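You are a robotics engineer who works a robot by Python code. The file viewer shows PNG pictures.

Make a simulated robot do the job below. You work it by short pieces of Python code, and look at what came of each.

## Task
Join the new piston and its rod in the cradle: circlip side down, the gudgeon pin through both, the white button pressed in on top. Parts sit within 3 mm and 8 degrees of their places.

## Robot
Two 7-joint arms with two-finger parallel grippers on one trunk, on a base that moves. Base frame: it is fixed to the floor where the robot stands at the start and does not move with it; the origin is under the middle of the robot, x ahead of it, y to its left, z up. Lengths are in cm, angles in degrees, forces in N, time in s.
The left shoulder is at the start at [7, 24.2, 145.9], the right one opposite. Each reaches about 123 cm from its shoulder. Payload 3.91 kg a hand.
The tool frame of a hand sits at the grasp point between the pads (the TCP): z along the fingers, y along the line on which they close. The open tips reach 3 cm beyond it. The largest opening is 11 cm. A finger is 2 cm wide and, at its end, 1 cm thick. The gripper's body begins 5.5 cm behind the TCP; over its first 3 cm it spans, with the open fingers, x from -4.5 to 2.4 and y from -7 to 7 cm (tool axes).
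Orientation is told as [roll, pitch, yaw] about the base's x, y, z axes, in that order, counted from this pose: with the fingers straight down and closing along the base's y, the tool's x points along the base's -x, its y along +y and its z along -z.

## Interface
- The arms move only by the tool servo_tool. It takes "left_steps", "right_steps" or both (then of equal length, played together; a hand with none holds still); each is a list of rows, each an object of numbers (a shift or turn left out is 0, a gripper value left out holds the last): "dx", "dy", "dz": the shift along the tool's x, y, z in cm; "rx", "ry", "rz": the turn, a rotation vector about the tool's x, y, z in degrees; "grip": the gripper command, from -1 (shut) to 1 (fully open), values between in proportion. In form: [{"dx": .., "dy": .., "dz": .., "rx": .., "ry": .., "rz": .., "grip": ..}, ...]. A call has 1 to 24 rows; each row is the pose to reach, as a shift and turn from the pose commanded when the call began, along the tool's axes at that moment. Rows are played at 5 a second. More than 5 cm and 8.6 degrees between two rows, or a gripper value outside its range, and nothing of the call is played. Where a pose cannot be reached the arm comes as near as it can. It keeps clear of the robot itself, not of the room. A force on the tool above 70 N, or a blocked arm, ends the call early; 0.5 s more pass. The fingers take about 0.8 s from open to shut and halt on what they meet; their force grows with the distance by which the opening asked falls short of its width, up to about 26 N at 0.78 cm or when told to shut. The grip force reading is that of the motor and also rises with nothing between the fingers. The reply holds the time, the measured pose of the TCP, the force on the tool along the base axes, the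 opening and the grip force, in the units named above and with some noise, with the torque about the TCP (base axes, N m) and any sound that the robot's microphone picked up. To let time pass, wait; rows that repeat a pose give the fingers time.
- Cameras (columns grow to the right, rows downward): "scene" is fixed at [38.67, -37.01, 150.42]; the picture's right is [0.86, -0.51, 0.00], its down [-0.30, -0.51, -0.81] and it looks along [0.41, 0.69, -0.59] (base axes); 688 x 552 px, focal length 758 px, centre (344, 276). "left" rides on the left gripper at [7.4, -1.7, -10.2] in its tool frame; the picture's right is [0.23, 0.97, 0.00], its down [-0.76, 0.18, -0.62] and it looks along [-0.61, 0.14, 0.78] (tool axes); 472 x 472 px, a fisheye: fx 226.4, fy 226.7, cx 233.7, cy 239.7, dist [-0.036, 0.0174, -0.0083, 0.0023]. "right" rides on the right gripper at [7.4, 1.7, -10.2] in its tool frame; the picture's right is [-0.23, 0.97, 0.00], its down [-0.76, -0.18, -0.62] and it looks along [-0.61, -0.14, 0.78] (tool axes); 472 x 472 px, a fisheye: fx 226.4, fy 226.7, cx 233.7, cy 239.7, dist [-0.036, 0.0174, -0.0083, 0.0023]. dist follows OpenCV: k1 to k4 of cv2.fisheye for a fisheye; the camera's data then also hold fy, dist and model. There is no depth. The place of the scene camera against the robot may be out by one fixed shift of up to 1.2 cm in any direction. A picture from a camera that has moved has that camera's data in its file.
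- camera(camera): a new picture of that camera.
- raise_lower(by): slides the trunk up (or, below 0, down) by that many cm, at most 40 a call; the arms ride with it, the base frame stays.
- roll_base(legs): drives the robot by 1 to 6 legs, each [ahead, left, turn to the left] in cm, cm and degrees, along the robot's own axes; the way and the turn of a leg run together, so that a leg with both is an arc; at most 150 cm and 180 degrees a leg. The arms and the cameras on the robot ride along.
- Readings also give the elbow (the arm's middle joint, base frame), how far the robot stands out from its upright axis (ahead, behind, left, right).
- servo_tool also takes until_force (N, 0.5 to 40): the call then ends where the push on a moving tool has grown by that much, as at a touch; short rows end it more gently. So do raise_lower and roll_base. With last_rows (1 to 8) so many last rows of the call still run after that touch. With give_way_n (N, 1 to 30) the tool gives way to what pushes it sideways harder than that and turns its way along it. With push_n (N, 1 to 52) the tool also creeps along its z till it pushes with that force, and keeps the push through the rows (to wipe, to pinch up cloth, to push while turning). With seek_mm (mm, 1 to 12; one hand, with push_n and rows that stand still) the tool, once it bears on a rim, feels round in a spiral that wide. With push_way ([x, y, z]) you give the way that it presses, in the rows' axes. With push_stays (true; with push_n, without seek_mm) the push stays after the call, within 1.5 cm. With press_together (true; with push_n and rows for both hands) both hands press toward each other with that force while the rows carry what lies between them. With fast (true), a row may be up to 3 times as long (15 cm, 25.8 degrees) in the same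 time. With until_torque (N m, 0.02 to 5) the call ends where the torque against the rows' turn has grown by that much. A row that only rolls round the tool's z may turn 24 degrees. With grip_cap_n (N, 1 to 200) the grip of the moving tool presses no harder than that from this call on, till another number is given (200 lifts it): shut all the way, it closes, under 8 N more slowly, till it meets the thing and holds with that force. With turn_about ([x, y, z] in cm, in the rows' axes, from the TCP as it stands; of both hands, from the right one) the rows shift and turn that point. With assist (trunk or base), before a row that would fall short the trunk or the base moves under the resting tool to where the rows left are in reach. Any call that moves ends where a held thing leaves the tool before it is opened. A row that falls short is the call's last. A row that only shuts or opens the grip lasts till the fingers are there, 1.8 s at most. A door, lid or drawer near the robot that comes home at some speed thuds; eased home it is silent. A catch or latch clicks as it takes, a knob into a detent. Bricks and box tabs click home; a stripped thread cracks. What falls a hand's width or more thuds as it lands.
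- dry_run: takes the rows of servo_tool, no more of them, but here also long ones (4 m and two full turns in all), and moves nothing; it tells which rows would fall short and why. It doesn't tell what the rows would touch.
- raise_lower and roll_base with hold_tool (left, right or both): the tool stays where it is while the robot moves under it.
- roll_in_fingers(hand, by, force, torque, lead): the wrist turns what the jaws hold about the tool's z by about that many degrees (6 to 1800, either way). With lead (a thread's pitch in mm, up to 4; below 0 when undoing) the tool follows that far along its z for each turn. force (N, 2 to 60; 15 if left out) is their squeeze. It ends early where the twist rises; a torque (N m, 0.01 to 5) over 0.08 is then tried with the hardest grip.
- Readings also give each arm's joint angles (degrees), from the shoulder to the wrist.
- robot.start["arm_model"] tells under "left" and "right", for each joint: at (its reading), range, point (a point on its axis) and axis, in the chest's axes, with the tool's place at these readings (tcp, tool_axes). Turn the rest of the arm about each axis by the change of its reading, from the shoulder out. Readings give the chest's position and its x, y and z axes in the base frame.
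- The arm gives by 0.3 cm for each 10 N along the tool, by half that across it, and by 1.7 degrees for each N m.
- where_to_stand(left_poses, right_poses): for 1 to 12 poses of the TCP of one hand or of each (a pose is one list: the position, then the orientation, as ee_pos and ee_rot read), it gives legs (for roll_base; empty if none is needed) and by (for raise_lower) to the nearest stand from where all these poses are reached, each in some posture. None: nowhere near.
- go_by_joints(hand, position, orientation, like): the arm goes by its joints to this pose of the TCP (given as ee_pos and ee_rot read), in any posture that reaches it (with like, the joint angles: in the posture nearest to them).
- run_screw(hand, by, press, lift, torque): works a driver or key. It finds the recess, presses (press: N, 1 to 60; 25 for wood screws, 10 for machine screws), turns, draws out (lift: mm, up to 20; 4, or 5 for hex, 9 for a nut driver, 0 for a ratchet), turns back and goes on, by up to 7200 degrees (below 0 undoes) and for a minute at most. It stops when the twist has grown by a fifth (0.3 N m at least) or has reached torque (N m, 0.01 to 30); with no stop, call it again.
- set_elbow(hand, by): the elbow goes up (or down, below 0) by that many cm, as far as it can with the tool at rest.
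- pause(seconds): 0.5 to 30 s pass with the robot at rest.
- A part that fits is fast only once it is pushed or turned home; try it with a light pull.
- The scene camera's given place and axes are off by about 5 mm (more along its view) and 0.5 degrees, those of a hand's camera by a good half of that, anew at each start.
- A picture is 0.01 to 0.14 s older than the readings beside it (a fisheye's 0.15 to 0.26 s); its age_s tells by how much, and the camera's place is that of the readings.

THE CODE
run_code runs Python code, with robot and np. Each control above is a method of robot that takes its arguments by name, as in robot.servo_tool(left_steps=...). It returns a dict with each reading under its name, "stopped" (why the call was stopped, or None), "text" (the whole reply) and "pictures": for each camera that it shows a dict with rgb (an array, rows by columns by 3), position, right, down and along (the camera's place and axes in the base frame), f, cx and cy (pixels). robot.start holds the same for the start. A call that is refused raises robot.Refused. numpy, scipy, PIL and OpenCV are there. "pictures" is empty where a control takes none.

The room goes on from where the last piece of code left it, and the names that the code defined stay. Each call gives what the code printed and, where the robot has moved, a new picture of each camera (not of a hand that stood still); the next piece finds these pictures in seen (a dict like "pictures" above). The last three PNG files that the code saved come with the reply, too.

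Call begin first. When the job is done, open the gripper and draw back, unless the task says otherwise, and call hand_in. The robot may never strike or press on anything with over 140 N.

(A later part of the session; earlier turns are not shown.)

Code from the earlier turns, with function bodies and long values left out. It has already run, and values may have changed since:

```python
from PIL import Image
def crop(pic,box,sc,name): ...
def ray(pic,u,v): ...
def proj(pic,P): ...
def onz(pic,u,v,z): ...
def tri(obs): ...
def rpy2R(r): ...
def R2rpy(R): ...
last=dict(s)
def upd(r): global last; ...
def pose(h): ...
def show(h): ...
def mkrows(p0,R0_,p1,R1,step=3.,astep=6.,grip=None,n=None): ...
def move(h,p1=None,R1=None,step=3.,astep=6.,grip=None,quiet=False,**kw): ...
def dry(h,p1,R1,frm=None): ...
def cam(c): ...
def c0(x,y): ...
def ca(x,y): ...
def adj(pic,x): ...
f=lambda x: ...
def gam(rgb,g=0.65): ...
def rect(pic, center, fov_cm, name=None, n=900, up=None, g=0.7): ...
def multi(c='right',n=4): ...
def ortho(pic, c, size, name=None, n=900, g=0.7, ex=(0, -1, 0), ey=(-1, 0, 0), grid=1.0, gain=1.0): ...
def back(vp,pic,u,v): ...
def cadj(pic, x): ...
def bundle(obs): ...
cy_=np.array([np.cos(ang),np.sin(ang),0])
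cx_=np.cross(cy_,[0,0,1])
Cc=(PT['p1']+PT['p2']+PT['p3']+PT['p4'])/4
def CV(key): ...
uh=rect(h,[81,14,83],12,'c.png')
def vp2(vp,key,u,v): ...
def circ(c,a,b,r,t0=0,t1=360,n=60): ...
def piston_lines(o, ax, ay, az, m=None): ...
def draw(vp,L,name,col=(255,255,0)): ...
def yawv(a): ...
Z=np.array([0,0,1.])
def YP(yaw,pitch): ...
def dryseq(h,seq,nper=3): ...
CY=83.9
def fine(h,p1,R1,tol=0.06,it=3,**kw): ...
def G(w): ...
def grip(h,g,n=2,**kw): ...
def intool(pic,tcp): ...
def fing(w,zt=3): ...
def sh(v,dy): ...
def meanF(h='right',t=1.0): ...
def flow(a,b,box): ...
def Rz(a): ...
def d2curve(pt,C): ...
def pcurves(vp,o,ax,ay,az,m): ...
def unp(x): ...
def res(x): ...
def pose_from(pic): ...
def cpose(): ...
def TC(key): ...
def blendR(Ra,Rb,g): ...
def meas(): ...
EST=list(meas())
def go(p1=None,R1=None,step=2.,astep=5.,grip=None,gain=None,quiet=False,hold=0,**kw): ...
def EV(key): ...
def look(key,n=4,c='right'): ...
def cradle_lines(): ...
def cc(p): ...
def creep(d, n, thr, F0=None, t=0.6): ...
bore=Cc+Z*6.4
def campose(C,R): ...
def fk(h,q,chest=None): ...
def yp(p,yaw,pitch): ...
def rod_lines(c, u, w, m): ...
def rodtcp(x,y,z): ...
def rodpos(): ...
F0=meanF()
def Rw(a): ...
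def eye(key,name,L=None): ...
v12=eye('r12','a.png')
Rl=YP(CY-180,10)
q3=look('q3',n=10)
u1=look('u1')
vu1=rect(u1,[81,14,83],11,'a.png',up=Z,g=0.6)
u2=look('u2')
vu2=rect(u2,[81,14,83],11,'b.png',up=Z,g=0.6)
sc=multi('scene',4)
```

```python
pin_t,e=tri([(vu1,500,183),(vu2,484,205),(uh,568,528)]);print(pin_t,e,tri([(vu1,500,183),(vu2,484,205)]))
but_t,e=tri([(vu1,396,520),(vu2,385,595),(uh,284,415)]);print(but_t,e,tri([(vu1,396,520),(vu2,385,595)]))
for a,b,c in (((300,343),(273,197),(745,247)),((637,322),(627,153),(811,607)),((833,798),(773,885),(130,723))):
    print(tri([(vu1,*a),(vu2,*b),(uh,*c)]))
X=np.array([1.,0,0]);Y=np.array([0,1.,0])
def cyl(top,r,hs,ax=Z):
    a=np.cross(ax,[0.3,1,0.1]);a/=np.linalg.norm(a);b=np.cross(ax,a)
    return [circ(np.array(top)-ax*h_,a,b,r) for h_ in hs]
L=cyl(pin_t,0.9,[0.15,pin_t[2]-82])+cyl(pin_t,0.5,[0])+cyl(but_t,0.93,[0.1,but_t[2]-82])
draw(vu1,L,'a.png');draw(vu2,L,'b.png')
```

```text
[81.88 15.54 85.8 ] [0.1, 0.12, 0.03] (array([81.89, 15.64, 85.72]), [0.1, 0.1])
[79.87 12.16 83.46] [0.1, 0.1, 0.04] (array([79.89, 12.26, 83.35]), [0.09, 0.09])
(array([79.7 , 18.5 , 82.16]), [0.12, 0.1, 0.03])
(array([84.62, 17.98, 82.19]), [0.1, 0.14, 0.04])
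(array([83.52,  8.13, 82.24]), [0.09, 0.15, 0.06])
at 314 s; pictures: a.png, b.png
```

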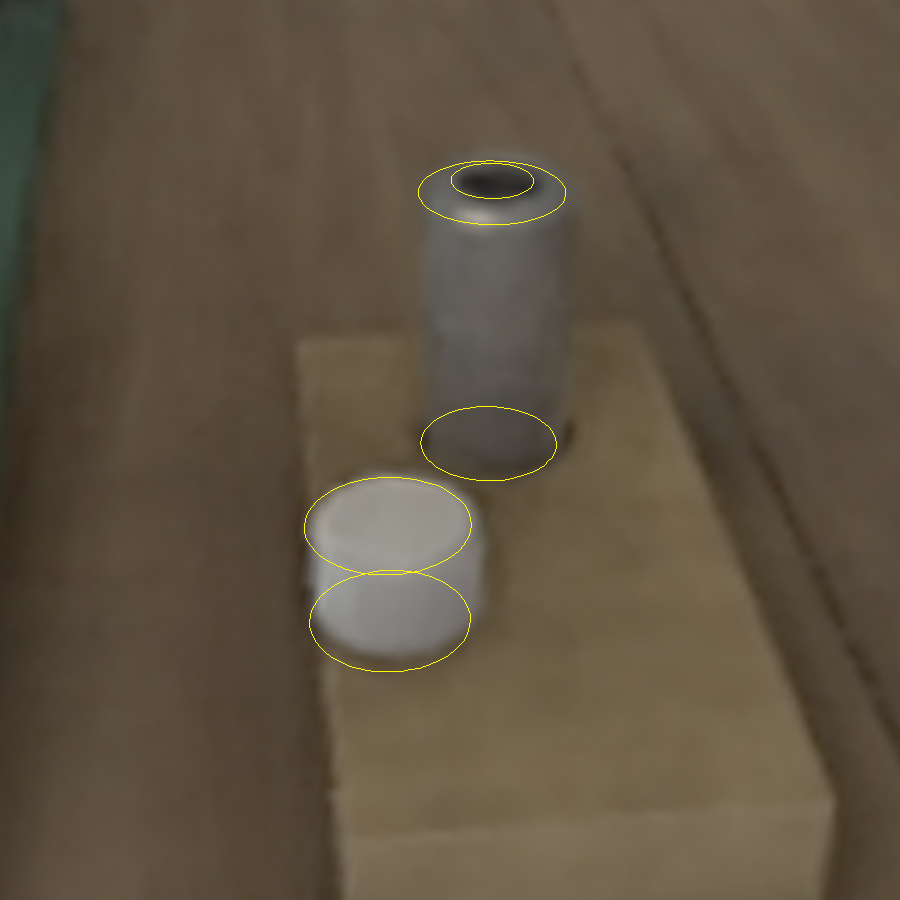

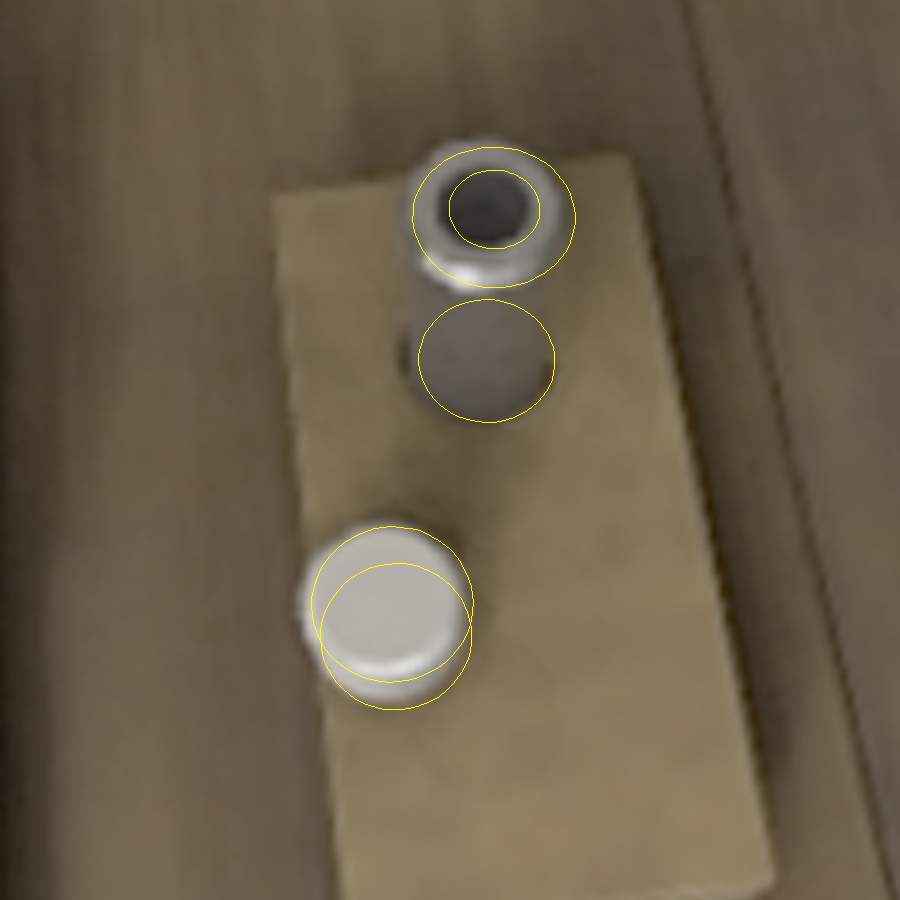

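```python
Rv=YP(CY,0)
pin_t=np.array([81.87,15.58,85.7])
go(pin_t+Z*4.5,Rv,grip=G(3.4))
go(pin_t+Z*1.2,Rv,step=0.8)
u3=look('u3')
def toolview(key,c,fov,name=None,L=None,g=0.6):
    v=rect(TC(key),c,fov,up=[-1,0,-1],g=g)
    draw(v,L or [],name);return v
TZ=np.array([0,0,-1.])
v=toolview('u3',[0,0,3],8,'a.png',cyl([0,0,1.2],0.9,[0.15,3.6],TZ)+cyl([0,0,1.2],0.5,[0],TZ)+fing(3.4))
```

```text
est [81.86 15.59 90.17] [-0.01 -0.03 83.96] | right pos [81.84 15.65 90.11] rot [ 0.  -0.1 84.1] F [-0.8, 0.3, 0.6] M [0.0, 0.0, 0.0] w 3.39 gf 0.0 q [67.9, 9.0, -88.9, 75.8, 69.0, -82.2, -16.0] elb [59.6, -29.12, 117.87] stopped None
est [81.89 15.62 86.92] [-0.01 -0.02 83.95] | right pos [81.91 15.76 86.94] rot [ 0.  -0.1 84.1] F [0.0, -0.6, -0.5] M [0.04, 0.03, 0.0] w 3.39 gf 0.0 q [66.7, 8.3, -90.2, 73.6, 68.4, -80.0, -16.8] elb [59.37, -28.17, 116.42] stopped None
at 317 s; pictures: scene, right, a.png
```

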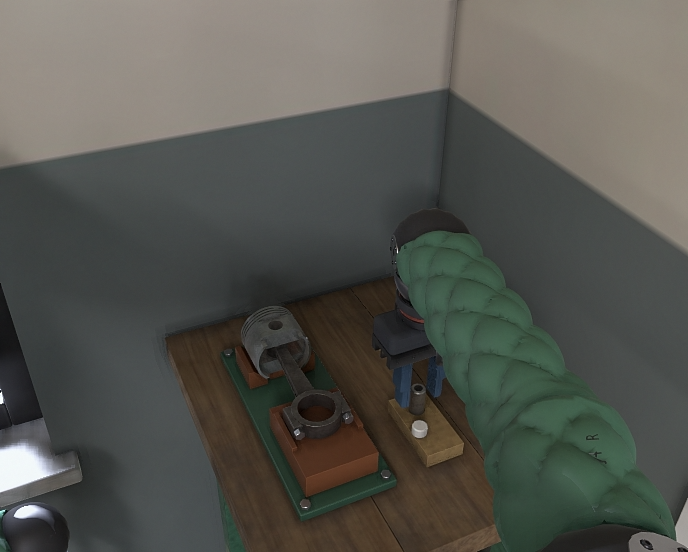

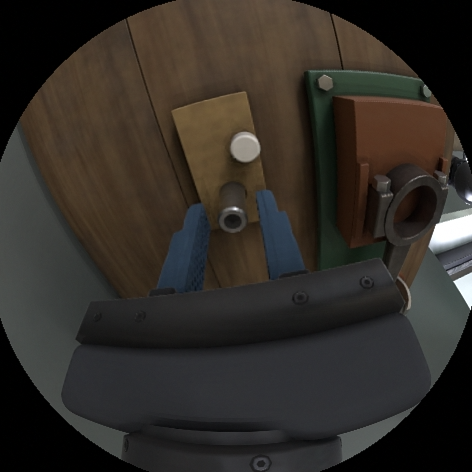

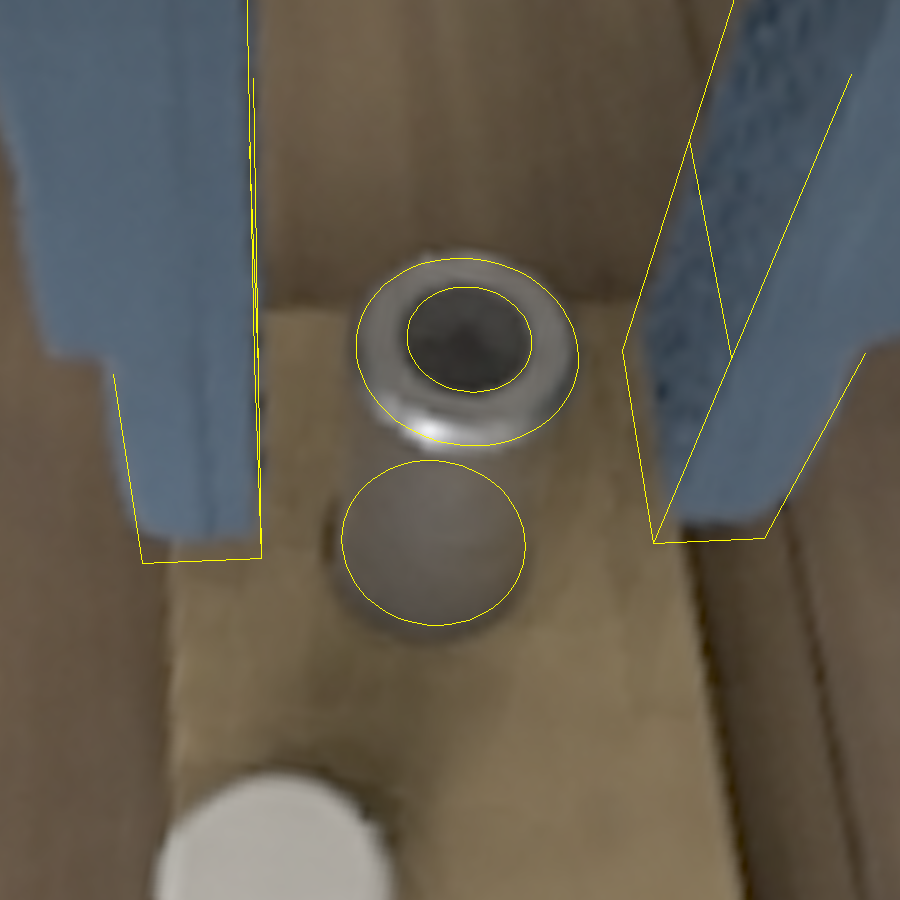

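```python
go(EST[0]+EST[1][:,1]*0.09,gain=0,quiet=True)
grip('right',G(2.3));grip('right',-1,3);print(meanF())
u4=look('u4');pgrip=EST[0].copy()
for i in range(5):
    r=go(EST[0]+Z*0.5,step=0.25,gain=0,quiet=True);print(meanF(t=0.6),last['right_gripper_width'],r['stopped'])
    if r['stopped']:break
u5=look('u5');print(flow(u4,u5,(218,208,248,234)))
v=toolview('u5',[0,0,3],8,'a.png',cyl([0,0,1.2],0.9,[0.15,5.2],TZ)+cyl([0,0,1.2],0.5,[0],TZ))
sc=multi('scene',4);crop(sc,(380,350,480,450),9,'c.png')
```

```text
right pos [81.93 15.55 87.04] rot [ 0.   0.  84.1] F [0.2, -0.4, 0.5] M [0.02, -0.01, -0.03] w 2.28 gf 0.1 q [66.7, 8.4, -90.2, 73.6, 68.4, -80.1, -16.8] elb [59.08, -28.31, 116.31] stopped None
right pos [81.78 15.62 86.99] rot [ 0.1  0.  84.1] F [-0.2, -0.5, 2.2] M [0.0, -0.02, 0.04] w 1.79 gf 25.9 q [66.7, 8.3, -90.2, 73.5, 68.4, -80.1, -16.8] elb [59.19, -28.34, 116.24] stopped None
[-0.06 -0.21  1.2 ]
[ 0.23 -0.2  -0.78] 1.79 None
[ 0.09  0.03 -0.77] 1.79 None
[ 0.01 -0.15 -0.75] 1.79 None
[ 0.07 -0.34 -0.73] 1.79 None
[ 0.13  0.21 -0.61] 1.79 None
(array([-0.01, -0.15], dtype=float32), 0.95)
at 328 s; pictures: scene, right, a.png, c.png
```

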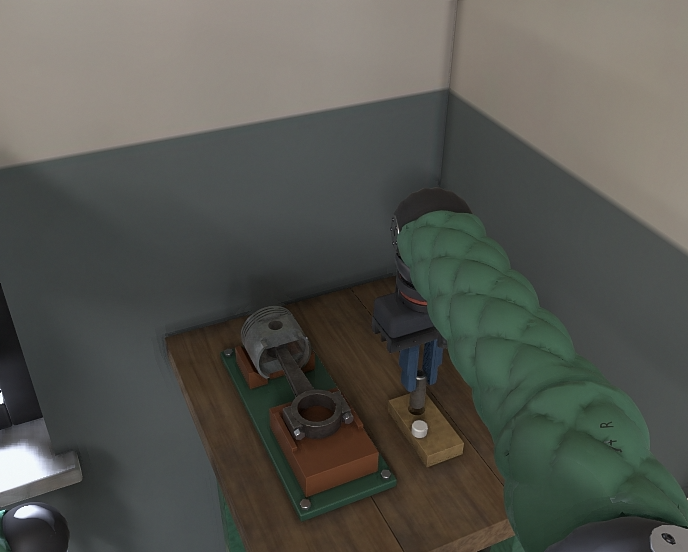

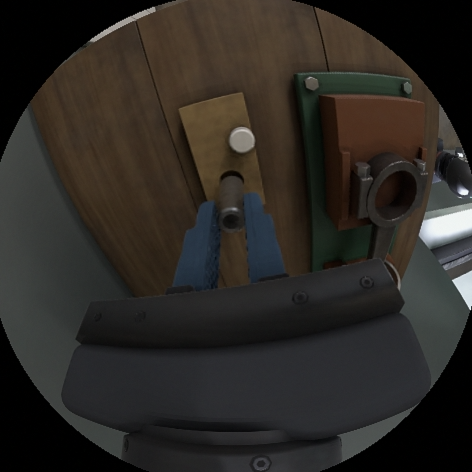

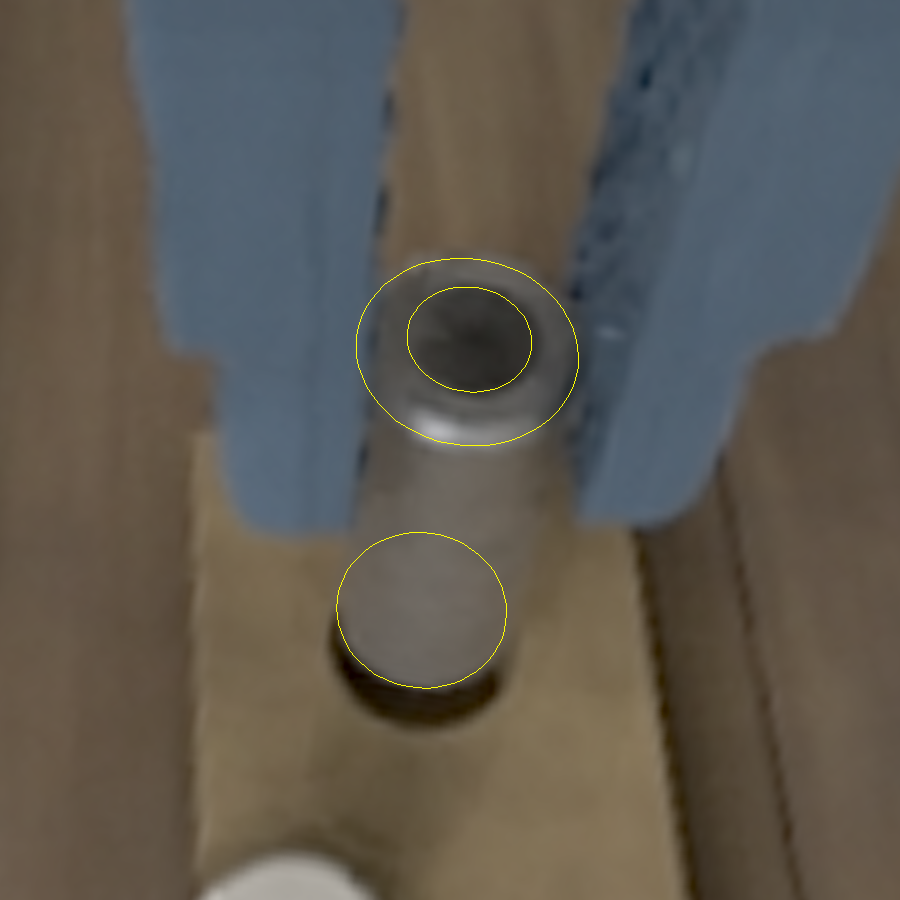

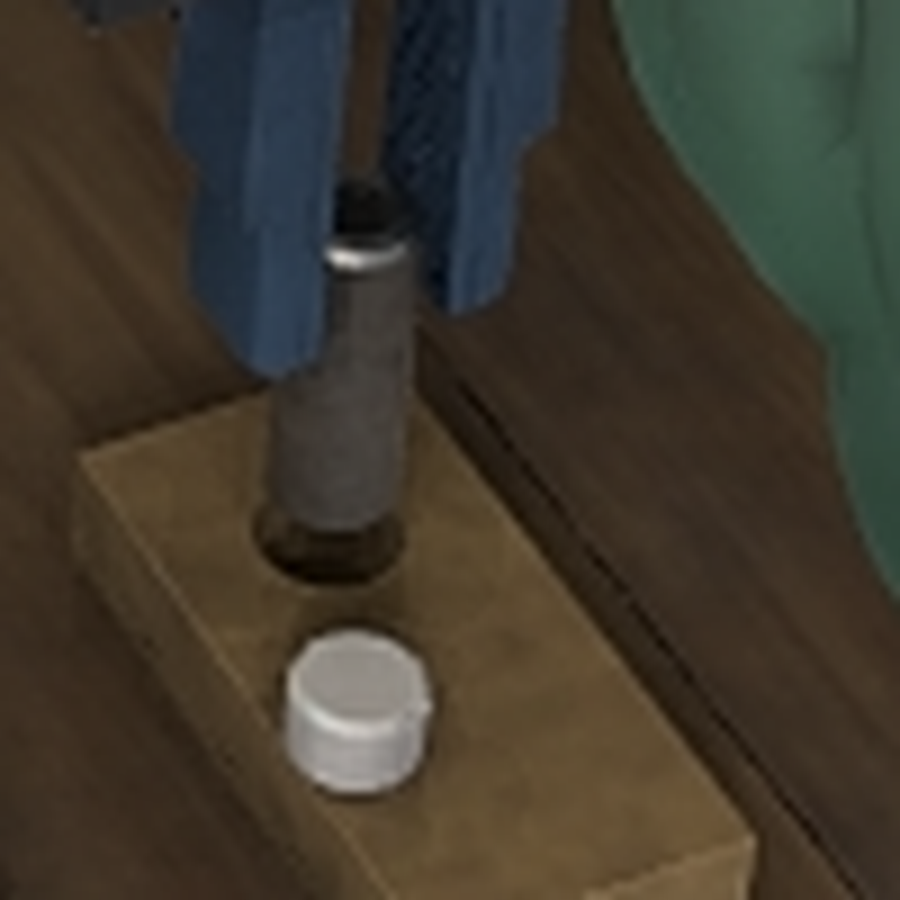

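```python
PH=np.array([0,-0.04,6.55])
go(EST[0]+Z*3,step=0.8,quiet=True)
go([78,19,97.5],Rv,step=1.2,quiet=True)
bt=Cc+cx_*0.03+cy_*0.05+Z*6.33
go(bt+Z*2.0-Rv@PH,Rv,step=1.2)
go(bt+Z*0.5-Rv@PH,Rv,step=0.5)
w1=look('w1',n=8)
def pinview(key,gap,name,fov=6):
    L=cyl(PH,0.9,[-0.2],TZ)+cyl(PH+[0,0,gap],0.97,[0],TZ)+cyl([0,-0.04,1.2],0.5,[0],TZ)
    return toolview(key,PH-[0,0,1],fov,name,L)
v=pinview('w1',0.5,'a.png');Image.fromarray(v['rgb']).save('b.png')
sc=multi('scene',4);crop(sc,(225,270,335,380),8,'c.png')
```

```text
est [70.52 31.71 97.24] [ 0.07 -0.06 83.99] | right pos [70.5  31.75 97.11] rot [ 0.1 -0.1 84.1] F [0.7, 0.6, -0.1] M [-0.02, 0.0, -0.01] w 1.79 gf 26.0 q [69.9, -3.1, -88.9, 79.3, 69.7, -88.3, -1.4] elb [59.89, -17.76, 119.34] stopped None
est [70.54 31.58 95.85] [ 0.03  0.01 83.79] | right pos [70.53 31.45 95.93] rot [ 0.1  0.1 83.5] F [-1.0, 0.6, -1.2] M [-0.02, 0.0, 0.0] w 1.79 gf 25.6 q [69.2, -2.9, -89.2, 78.9, 69.1, -87.7, -1.3] elb [59.8, -17.71, 118.62] stopped None
at 336 s; pictures: scene, right, a.png, b.png, c.png
```

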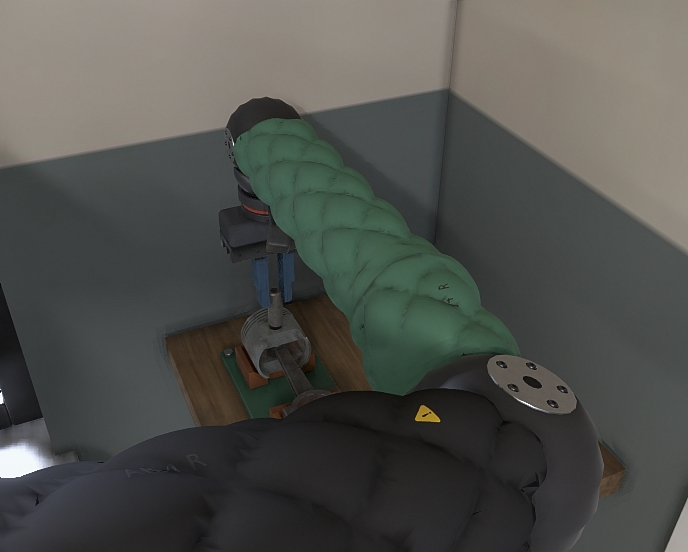

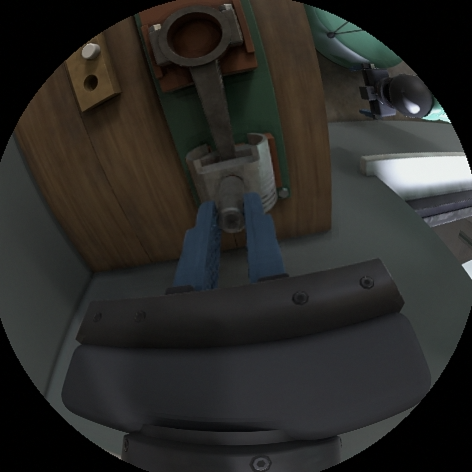

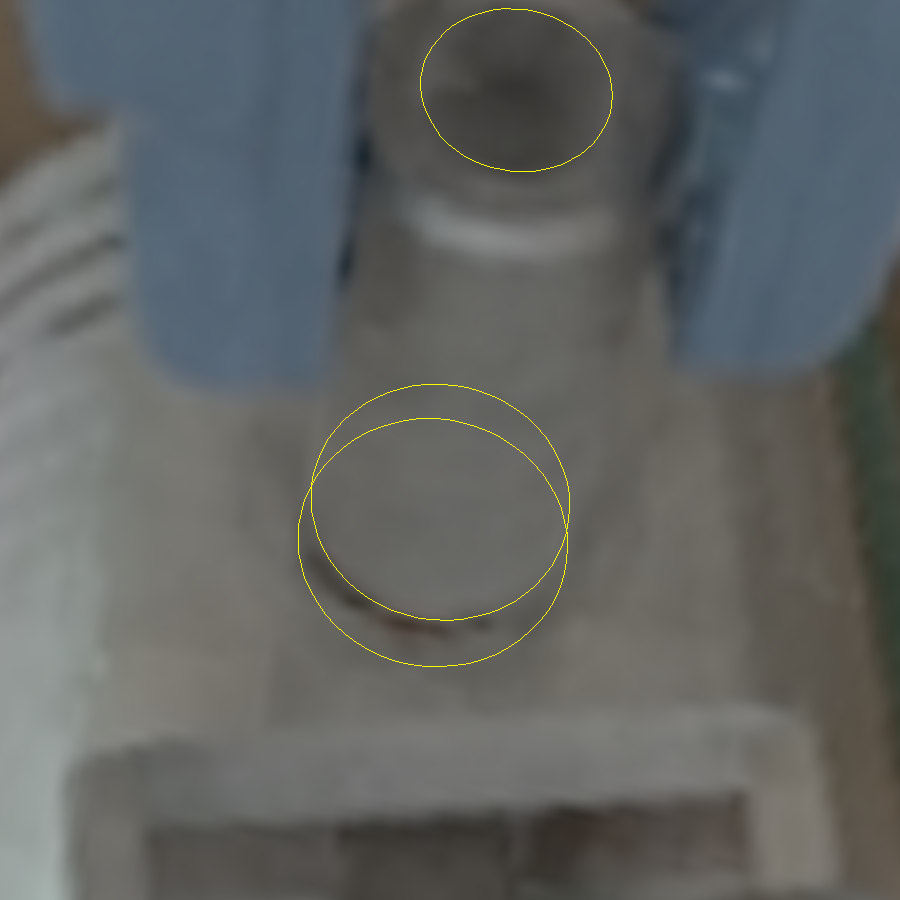

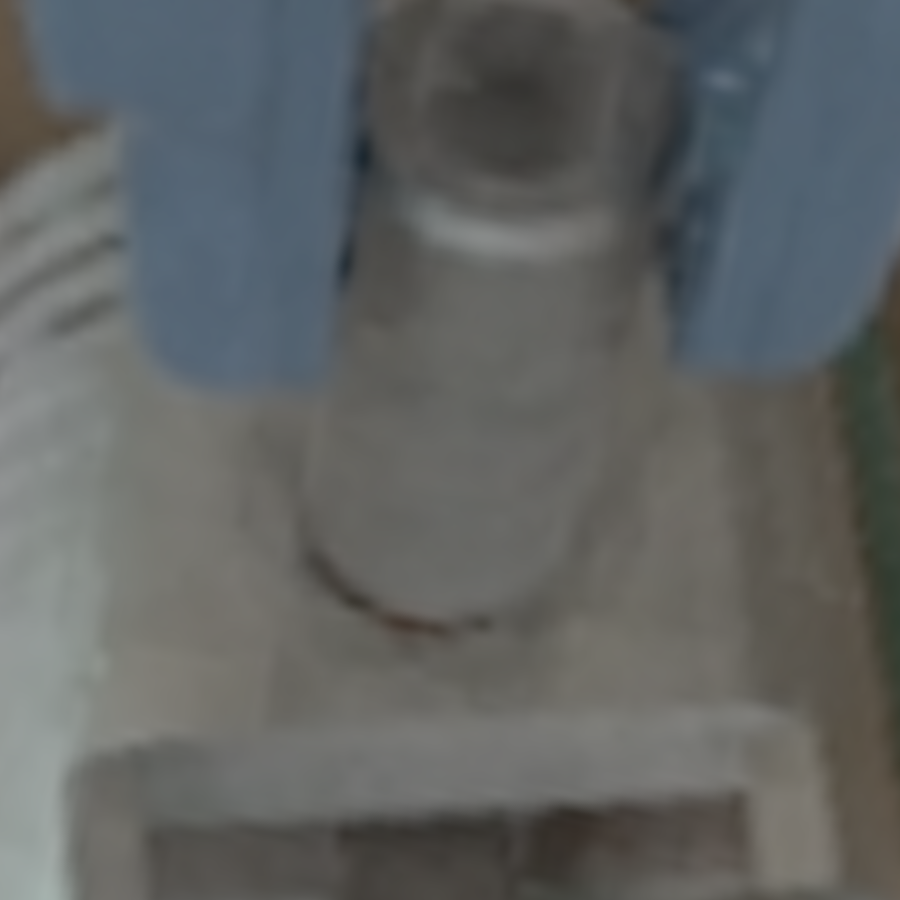

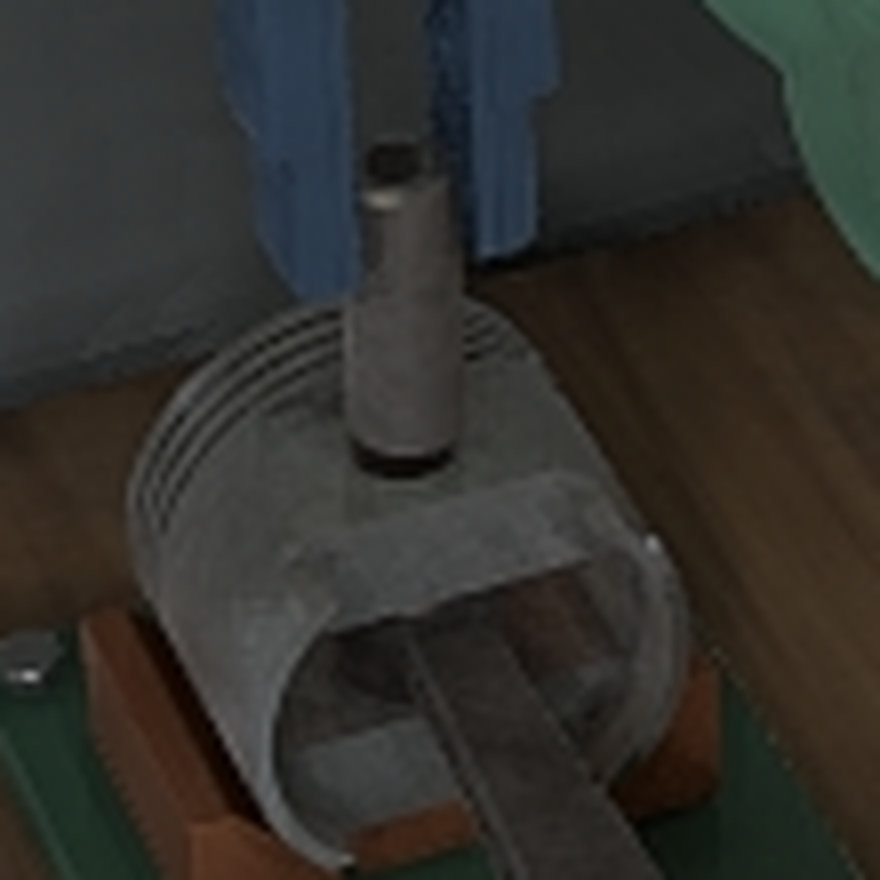

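```python
go(EST[0]+cy_*0.19,gain=0,quiet=True)
w2=look('w2',n=8);pinview('w2',0.5,'a.png')
F0=meanF(t=1.5);print(F0)
hit=creep(-Z*0.15,10,1.5,F0)
w3=look('w3',n=4);v=pinview('w3',-1.0,'b.png')
sc=multi('scene',4);crop(sc,(225,270,335,380),8,'c.png')
```

```text
[-0.04 -0.1  -0.88]
0 cmd [ 0.02  0.17 13.23] meas [ 0.12  0.11 13.47] F [0.59 0.14 0.4 ] [-0.01, 0.0, 0.03] 1.79  []
1 cmd [ 0.02  0.17 13.08] meas [ 0.02  0.04 13.14] F [ 0.29  0.23 -0.01] [0.01, 0.0, -0.02] 1.79  []
2 cmd [ 0.02  0.17 12.93] meas [-0.07  0.03 13.02] F [0.46 0.22 0.24] [0.0, -0.03, 0.0] 1.79  []
3 cmd [ 0.02  0.17 12.78] meas [ 0.04  0.16 12.91] F [ 0.3  -0.12  0.14] [-0.02, 0.0, 0.0] 1.79  []
4 cmd [ 0.02  0.17 12.63] meas [ 0.15  0.26 12.87] F [-1.02 -0.48  2.06] [-0.04, 0.08, 0.01] 1.79  []
at 344 s; pictures: scene, right, a.png, b.png, c.png
```

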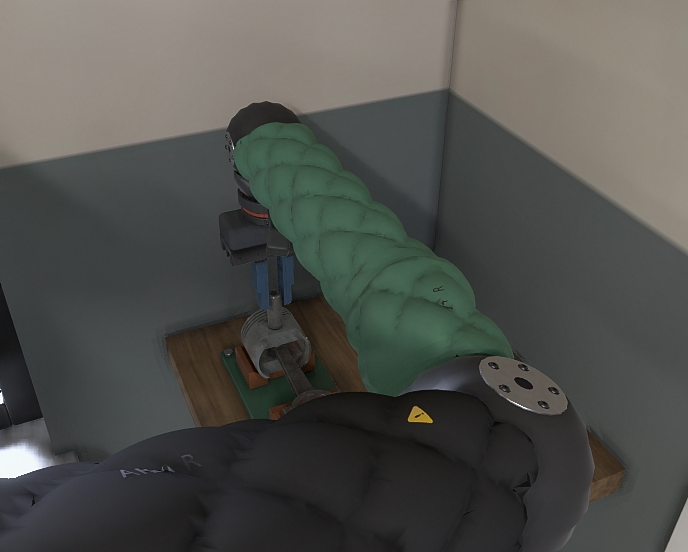

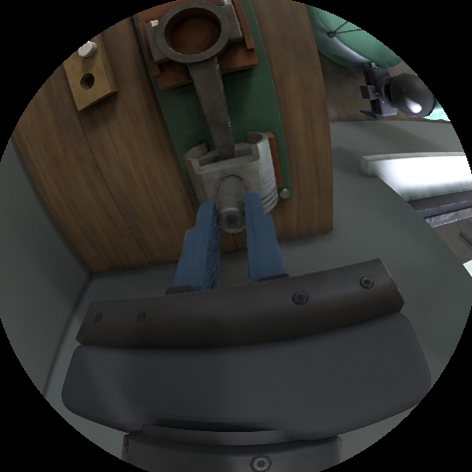

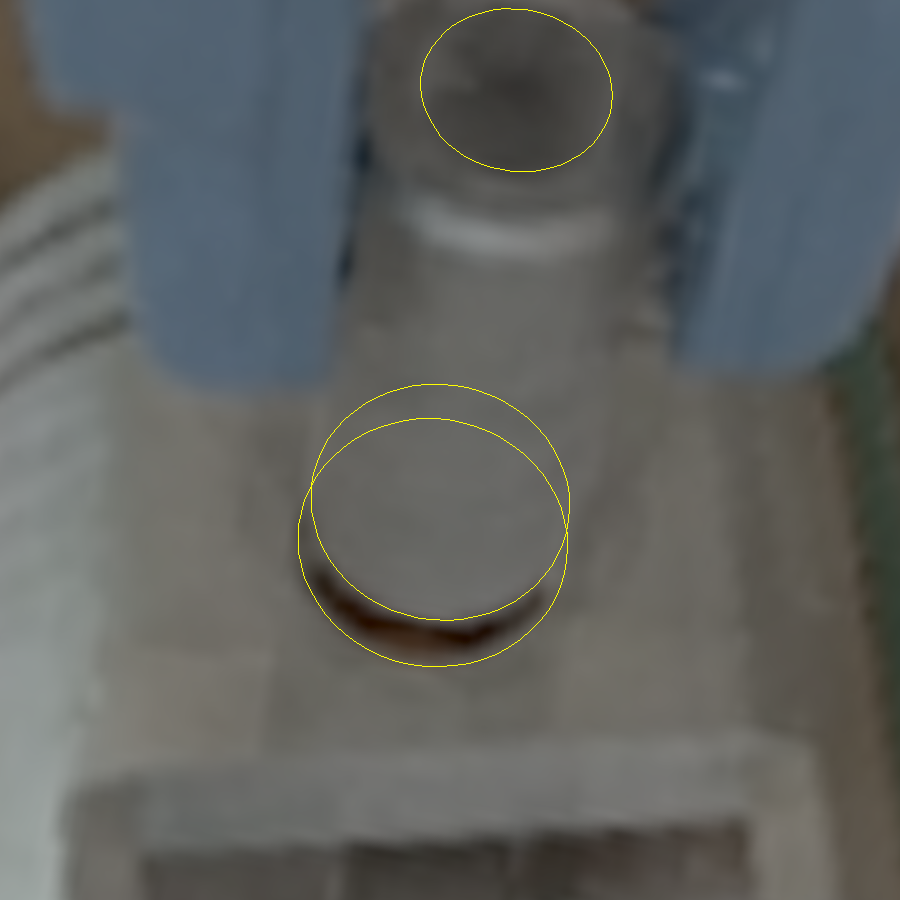

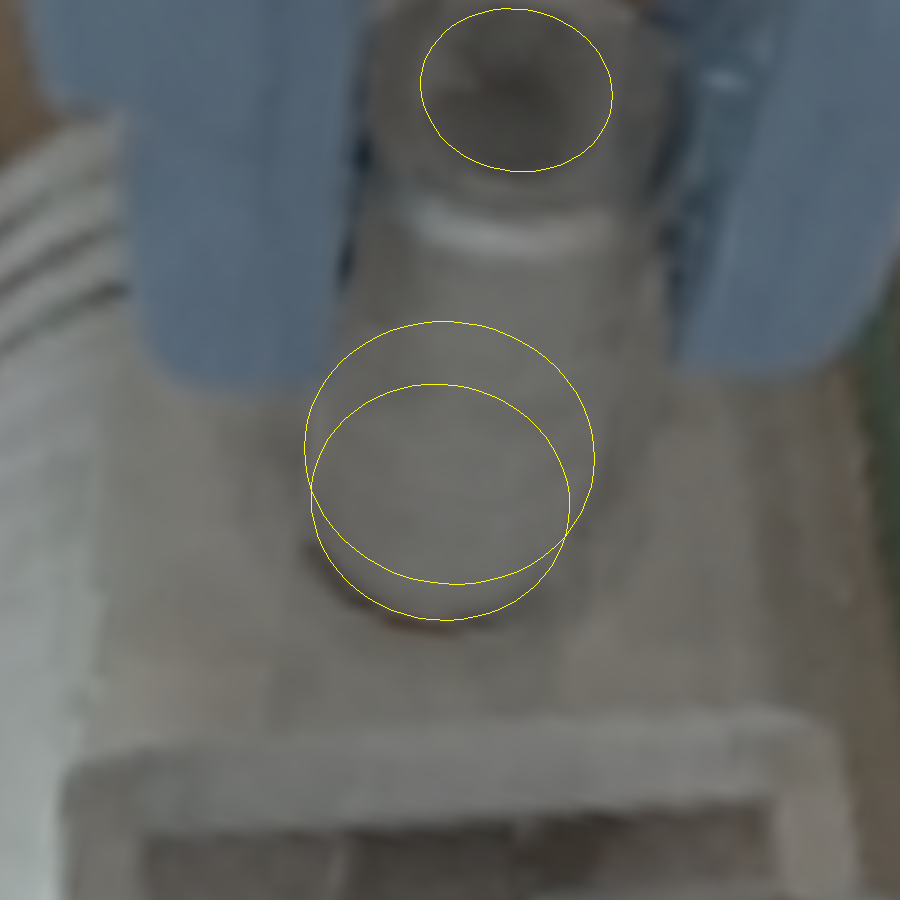

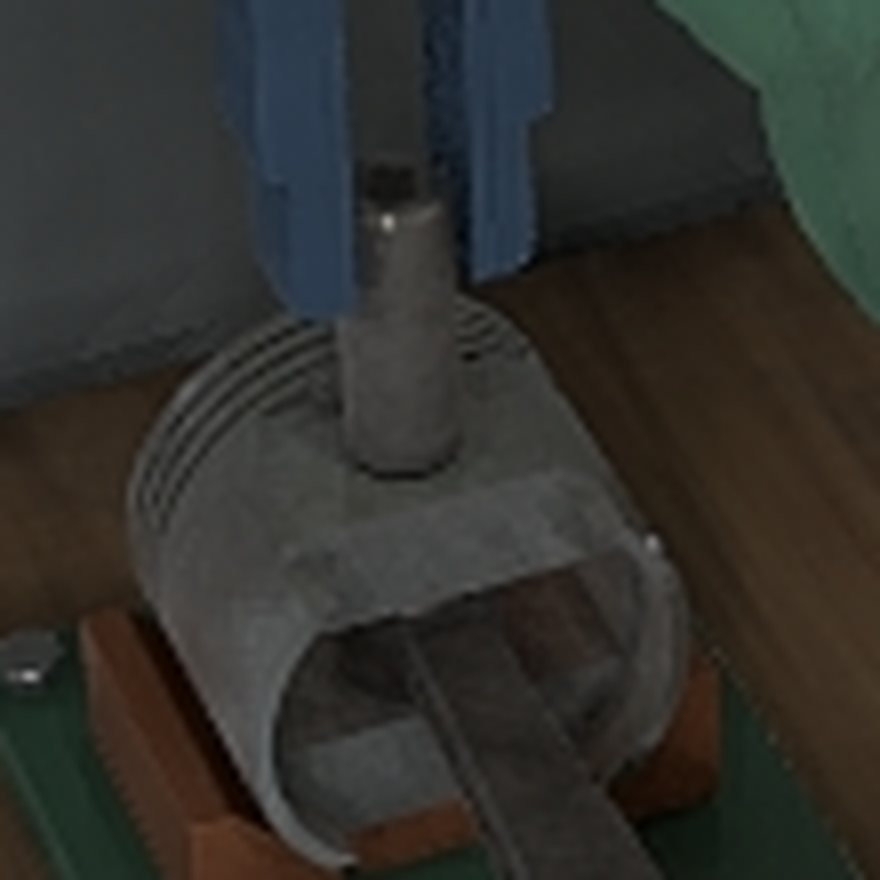

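```python
def comply(zstop,n,F0,dz=0.15,fz=2.0,k=0.04,dead=0.5,t=0.8,fmax=8):
    for i in range(n):
        F=meanF(t=t)-F0;Fl=F*[1,1,0];m=np.linalg.norm(Fl)
        print(i,'cmd',cc(EST[0]),'meas',cc(last['right_ee_pos']),'F',np.array([F@cx_,F@cy_,F[2]]),last['right_moment'],last['right_gripper_width'])
        d=np.zeros(3)
        if m>dead:d+=Fl/m*min(0.08,k*m)
        if F[2]>fmax:return 'force'
        left=cc(EST[0])[2]-zstop
        if left<0.01 and m<=dead*1.5:return 'done'
        if F[2]<fz:d[2]=-min(dz,max(left,0))
        elif m<=dead:d[2]=-min(0.05,max(left,0))
        r=go(EST[0]+d,gain=0,quiet=True)
        if r['stopped']:print(r['stopped']);return 'stopped'
    return 'n'
print(comply(11.6,16,F0))
```

```text
0 cmd [ 0.02  0.17 12.63] meas [ 0.15  0.26 12.87] F [-1.05 -0.82  1.63] [-0.03, 0.05, -0.01] 1.79
1 cmd [-0.03  0.14 12.48] meas [ 0.16  0.02 12.61] F [-1.88 -0.22  0.24] [0.0, 0.09, -0.04] 1.79
2 cmd [-0.1   0.13 12.33] meas [ 0.02  0.06 12.52] F [-0.18 -0.41 -0.1 ] [-0.08, -0.01, -0.01] 1.79
3 cmd [-0.1   0.13 12.18] meas [ 0.06  0.24 12.26] F [ 0.35 -0.94  0.37] [-0.1, 0.05, 0.03] 1.79
4 cmd [-0.09  0.09 12.03] meas [-0.03  0.19 12.13] F [ 0.44 -1.23  0.  ] [-0.08, 0.0, 0.0] 1.79
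5 cmd [-0.07  0.05 11.88] meas [ 0.    0.11 11.98] F [ 0.54 -0.14 -0.14] [-0.01, 0.0, -0.03] 1.79
6 cmd [-0.05  0.04 11.73] meas [-0.    0.13 11.83] F [-0.87  0.02  0.24] [-0.02, 0.03, 0.01] 1.79
7 cmd [-0.08  0.04 11.6 ] meas [-0.1   0.06 11.78] F [0.84 0.05 0.08] [0.02, -0.05, -0.01] 1.79
8 cmd [-0.05  0.04 11.6 ] meas [-0.03  0.12 11.69] F [-0.31  0.11  0.05] [-0.03, 0.02, 0.01] 1.79
done
at 356 s; pictures: scene, right
```

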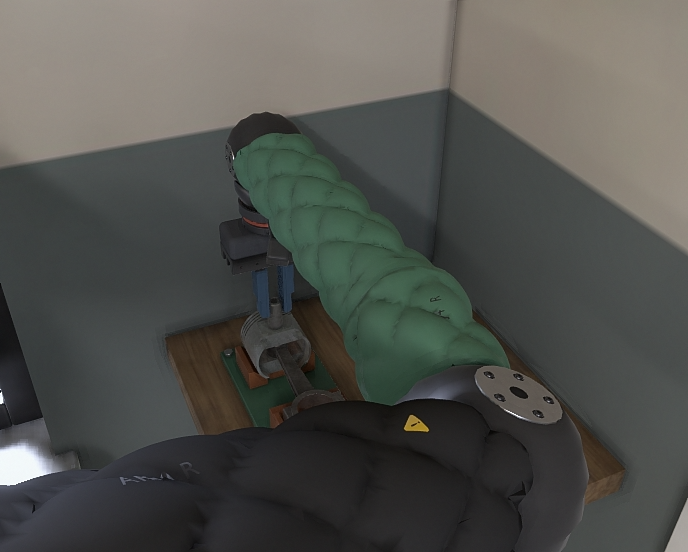

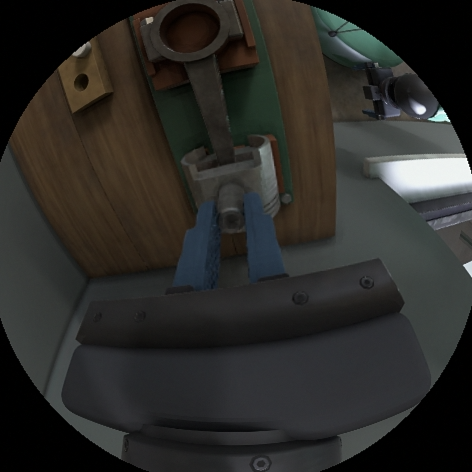

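```python
print(comply(9.5,24,F0,k=0.025))
w4=look('w4');print(flow(w2,w4,(220,207,246,232)))
sc=multi('scene',4);crop(sc,(225,270,335,380),8,'c.png')
```

```text
0 cmd [-0.05  0.04 11.6 ] meas [-0.03  0.12 11.69] F [-0.42 -0.17  0.38] [0.02, 0.02, -0.04] 1.79
1 cmd [-0.05  0.04 11.45] meas [-0.03  0.12 11.69] F [-1.13 -0.48 -0.21] [0.03, 0.06, 0.0] 1.79
2 cmd [-0.08  0.03 11.3 ] meas [ 0.15  0.1  11.45] F [-0.4   1.11  0.35] [0.03, 0.02, -0.01] 1.79
3 cmd [-0.09  0.06 11.15] meas [ 0.02  0.15 11.38] F [ 0.15 -0.17  0.02] [-0.02, -0.01, -0.02] 1.79
4 cmd [-0.09  0.06 11.  ] meas [-0.01  0.09 11.14] F [0.71 0.22 0.09] [-0.02, -0.02, -0.03] 1.79
5 cmd [-0.07  0.06 10.85] meas [-0.02  0.02 10.95] F [0.38 0.07 0.32] [0.03, 0.02, 0.03] 1.79
6 cmd [-0.07  0.06 10.7 ] meas [ 0.01  0.08 10.97] F [-0.12  1.41  0.24] [0.09, 0.03, 0.0] 1.79
7 cmd [-0.07  0.1  10.55] meas [ 0.01  0.08 10.62] F [ 0.72  0.11 -0.17] [-0.03, -0.03, -0.01] 1.79
8 cmd [-0.05  0.1  10.4 ] meas [ 0.09  0.18 10.54] F [-0.69 -0.43  0.64] [-0.05, 0.06, 0.0] 1.79
9 cmd [-0.07  0.09 10.25] meas [ 0.01  0.14 10.27] F [ 0.37 -1.44  0.98] [-0.07, -0.03, 0.01] 1.79
10 cmd [-0.06  0.06 10.1 ] meas [-0.07  0.06 10.25] F [ 1.18 -0.18 -0.18] [0.0, -0.06, 0.0] 1.79
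11 cmd [-0.03  0.05  9.95] meas [-0.    0.06 10.09] F [-0.55 -0.34 -0.02] [-0.03, 0.04, -0.02] 1.79
12 cmd [-0.05  0.04  9.8 ] meas [0.01 0.12 9.92] F [-0.27  1.06  0.69] [0.05, 0.01, 0.02] 1.79
13 cmd [-0.05  0.07  9.65] meas [0.01 0.08 9.57] F [-0.82  0.24  0.19] [-0.01, 0.06, -0.04] 1.79
14 cmd [-0.07  0.07  9.5 ] meas [-0.01  0.03  9.61] F [1.34 0.7  0.65] [0.02, -0.05, -0.02] 1.79
15 cmd [-0.04  0.09  9.5 ] meas [-0.09  0.05  9.59] F [-1.   -1.71 -0.33] [-0.09, 0.07, -0.01] 1.79
16 cmd [-0.07  0.05  9.5 ] meas [-0.1   0.02  9.62] F [-0.32 -1.29 -0.31] [0.0, 0.01, -0.02] 1.79
17 cmd [-0.07  0.02  9.5 ] meas [-0.08  0.02  9.62] F [-0.65 -0.02  0.01] [0.01, 0.03, -0.02] 1.79
done
(array([0.03, 0.  ], dtype=float32), 0.968)
at 378 s; pictures: scene, right, c.png
```

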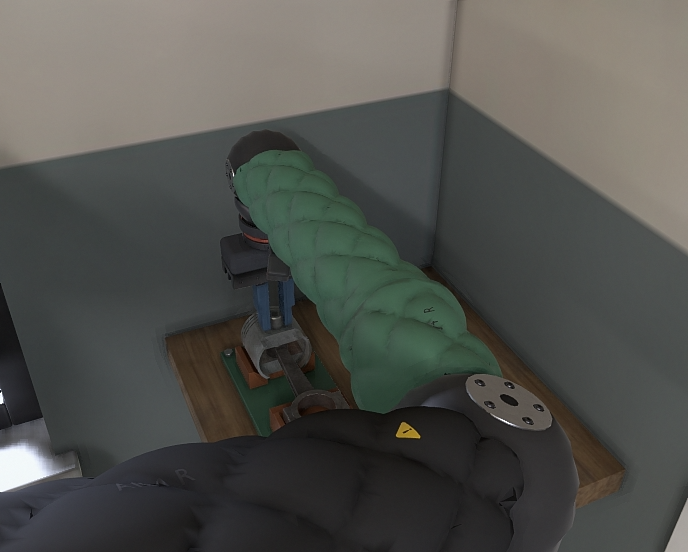

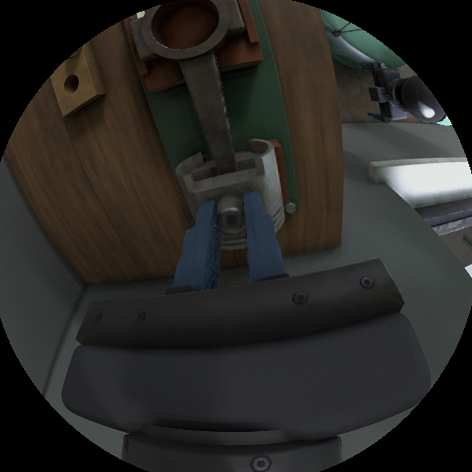

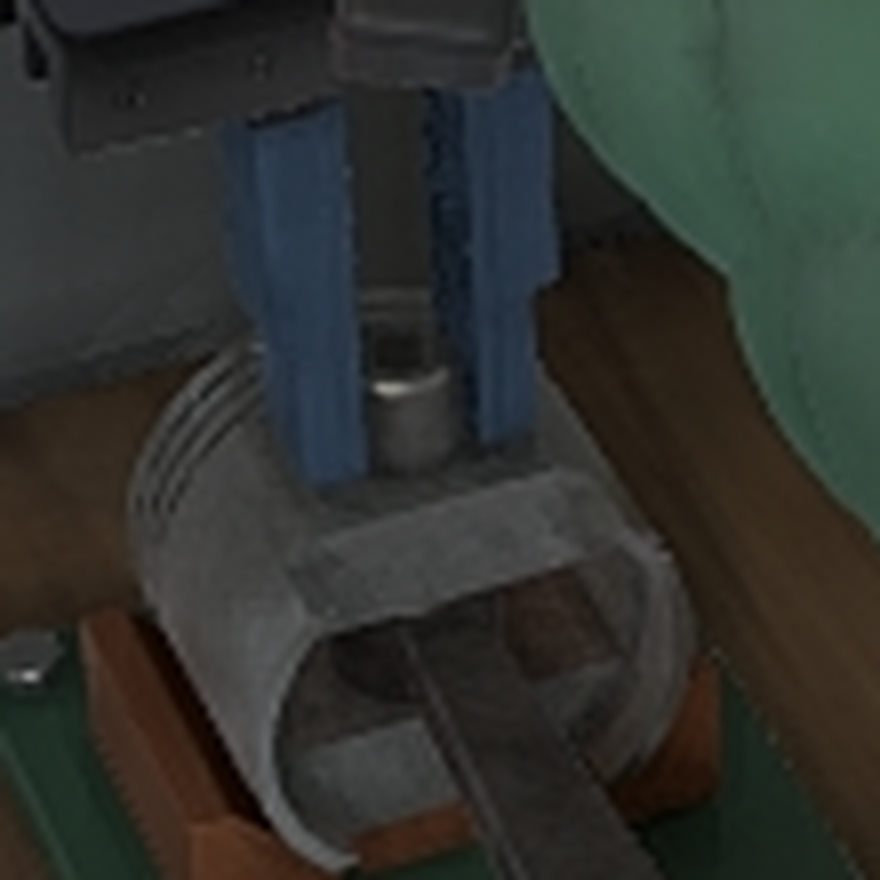

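```python
r=upd(robot.servo_tool(right_steps=[{'grip':G(2.1)},{'grip':G(2.4)},{'grip':G(3.0)},{'grip':G(3.0)}]));show('right')
print([l for l in r['text'].split('\n') if not l.startswith(('left_','right_'))])
r=upd(robot.pause(seconds=2))
w5=look('w5',n=6)
toolview('w5',[0,0,3.3],7,'a.png')
sc=multi('scene',4);crop(sc,(225,270,335,380),8,'c.png')
```

```text
right pos [70.39 31.59 92.07] rot [-0.1  0.2 83.5] F [0.3, 0.6, 0.7] M [0.02, 0.01, 0.01] w 2.99 gf 0.1 q [67.5, -3.5, -91.0, 76.7, 67.5, -85.4, -2.1] elb [59.15, -17.13, 116.99] stopped None
['clock: 379.6', "right joints allow a turn about the tool's z of: [190.0, -170.0]", 'trunk travel left (down, up): [-82.3, 11.7]', 'robot x, y, heading: [2.46, -0.14, 0.2]', 'stands out: [74.0, 27.0, 40.1, 31.1]', 'chest position: [3.17, 0.39, 137.7]', 'chest axes: [[1.0, 0.0014, -0.0059], [-0.0015, 1.0, -0.0028], [0.0059, 0.0028, 1.0]]']
at 382 s; pictures: scene, right, a.png, c.png
```

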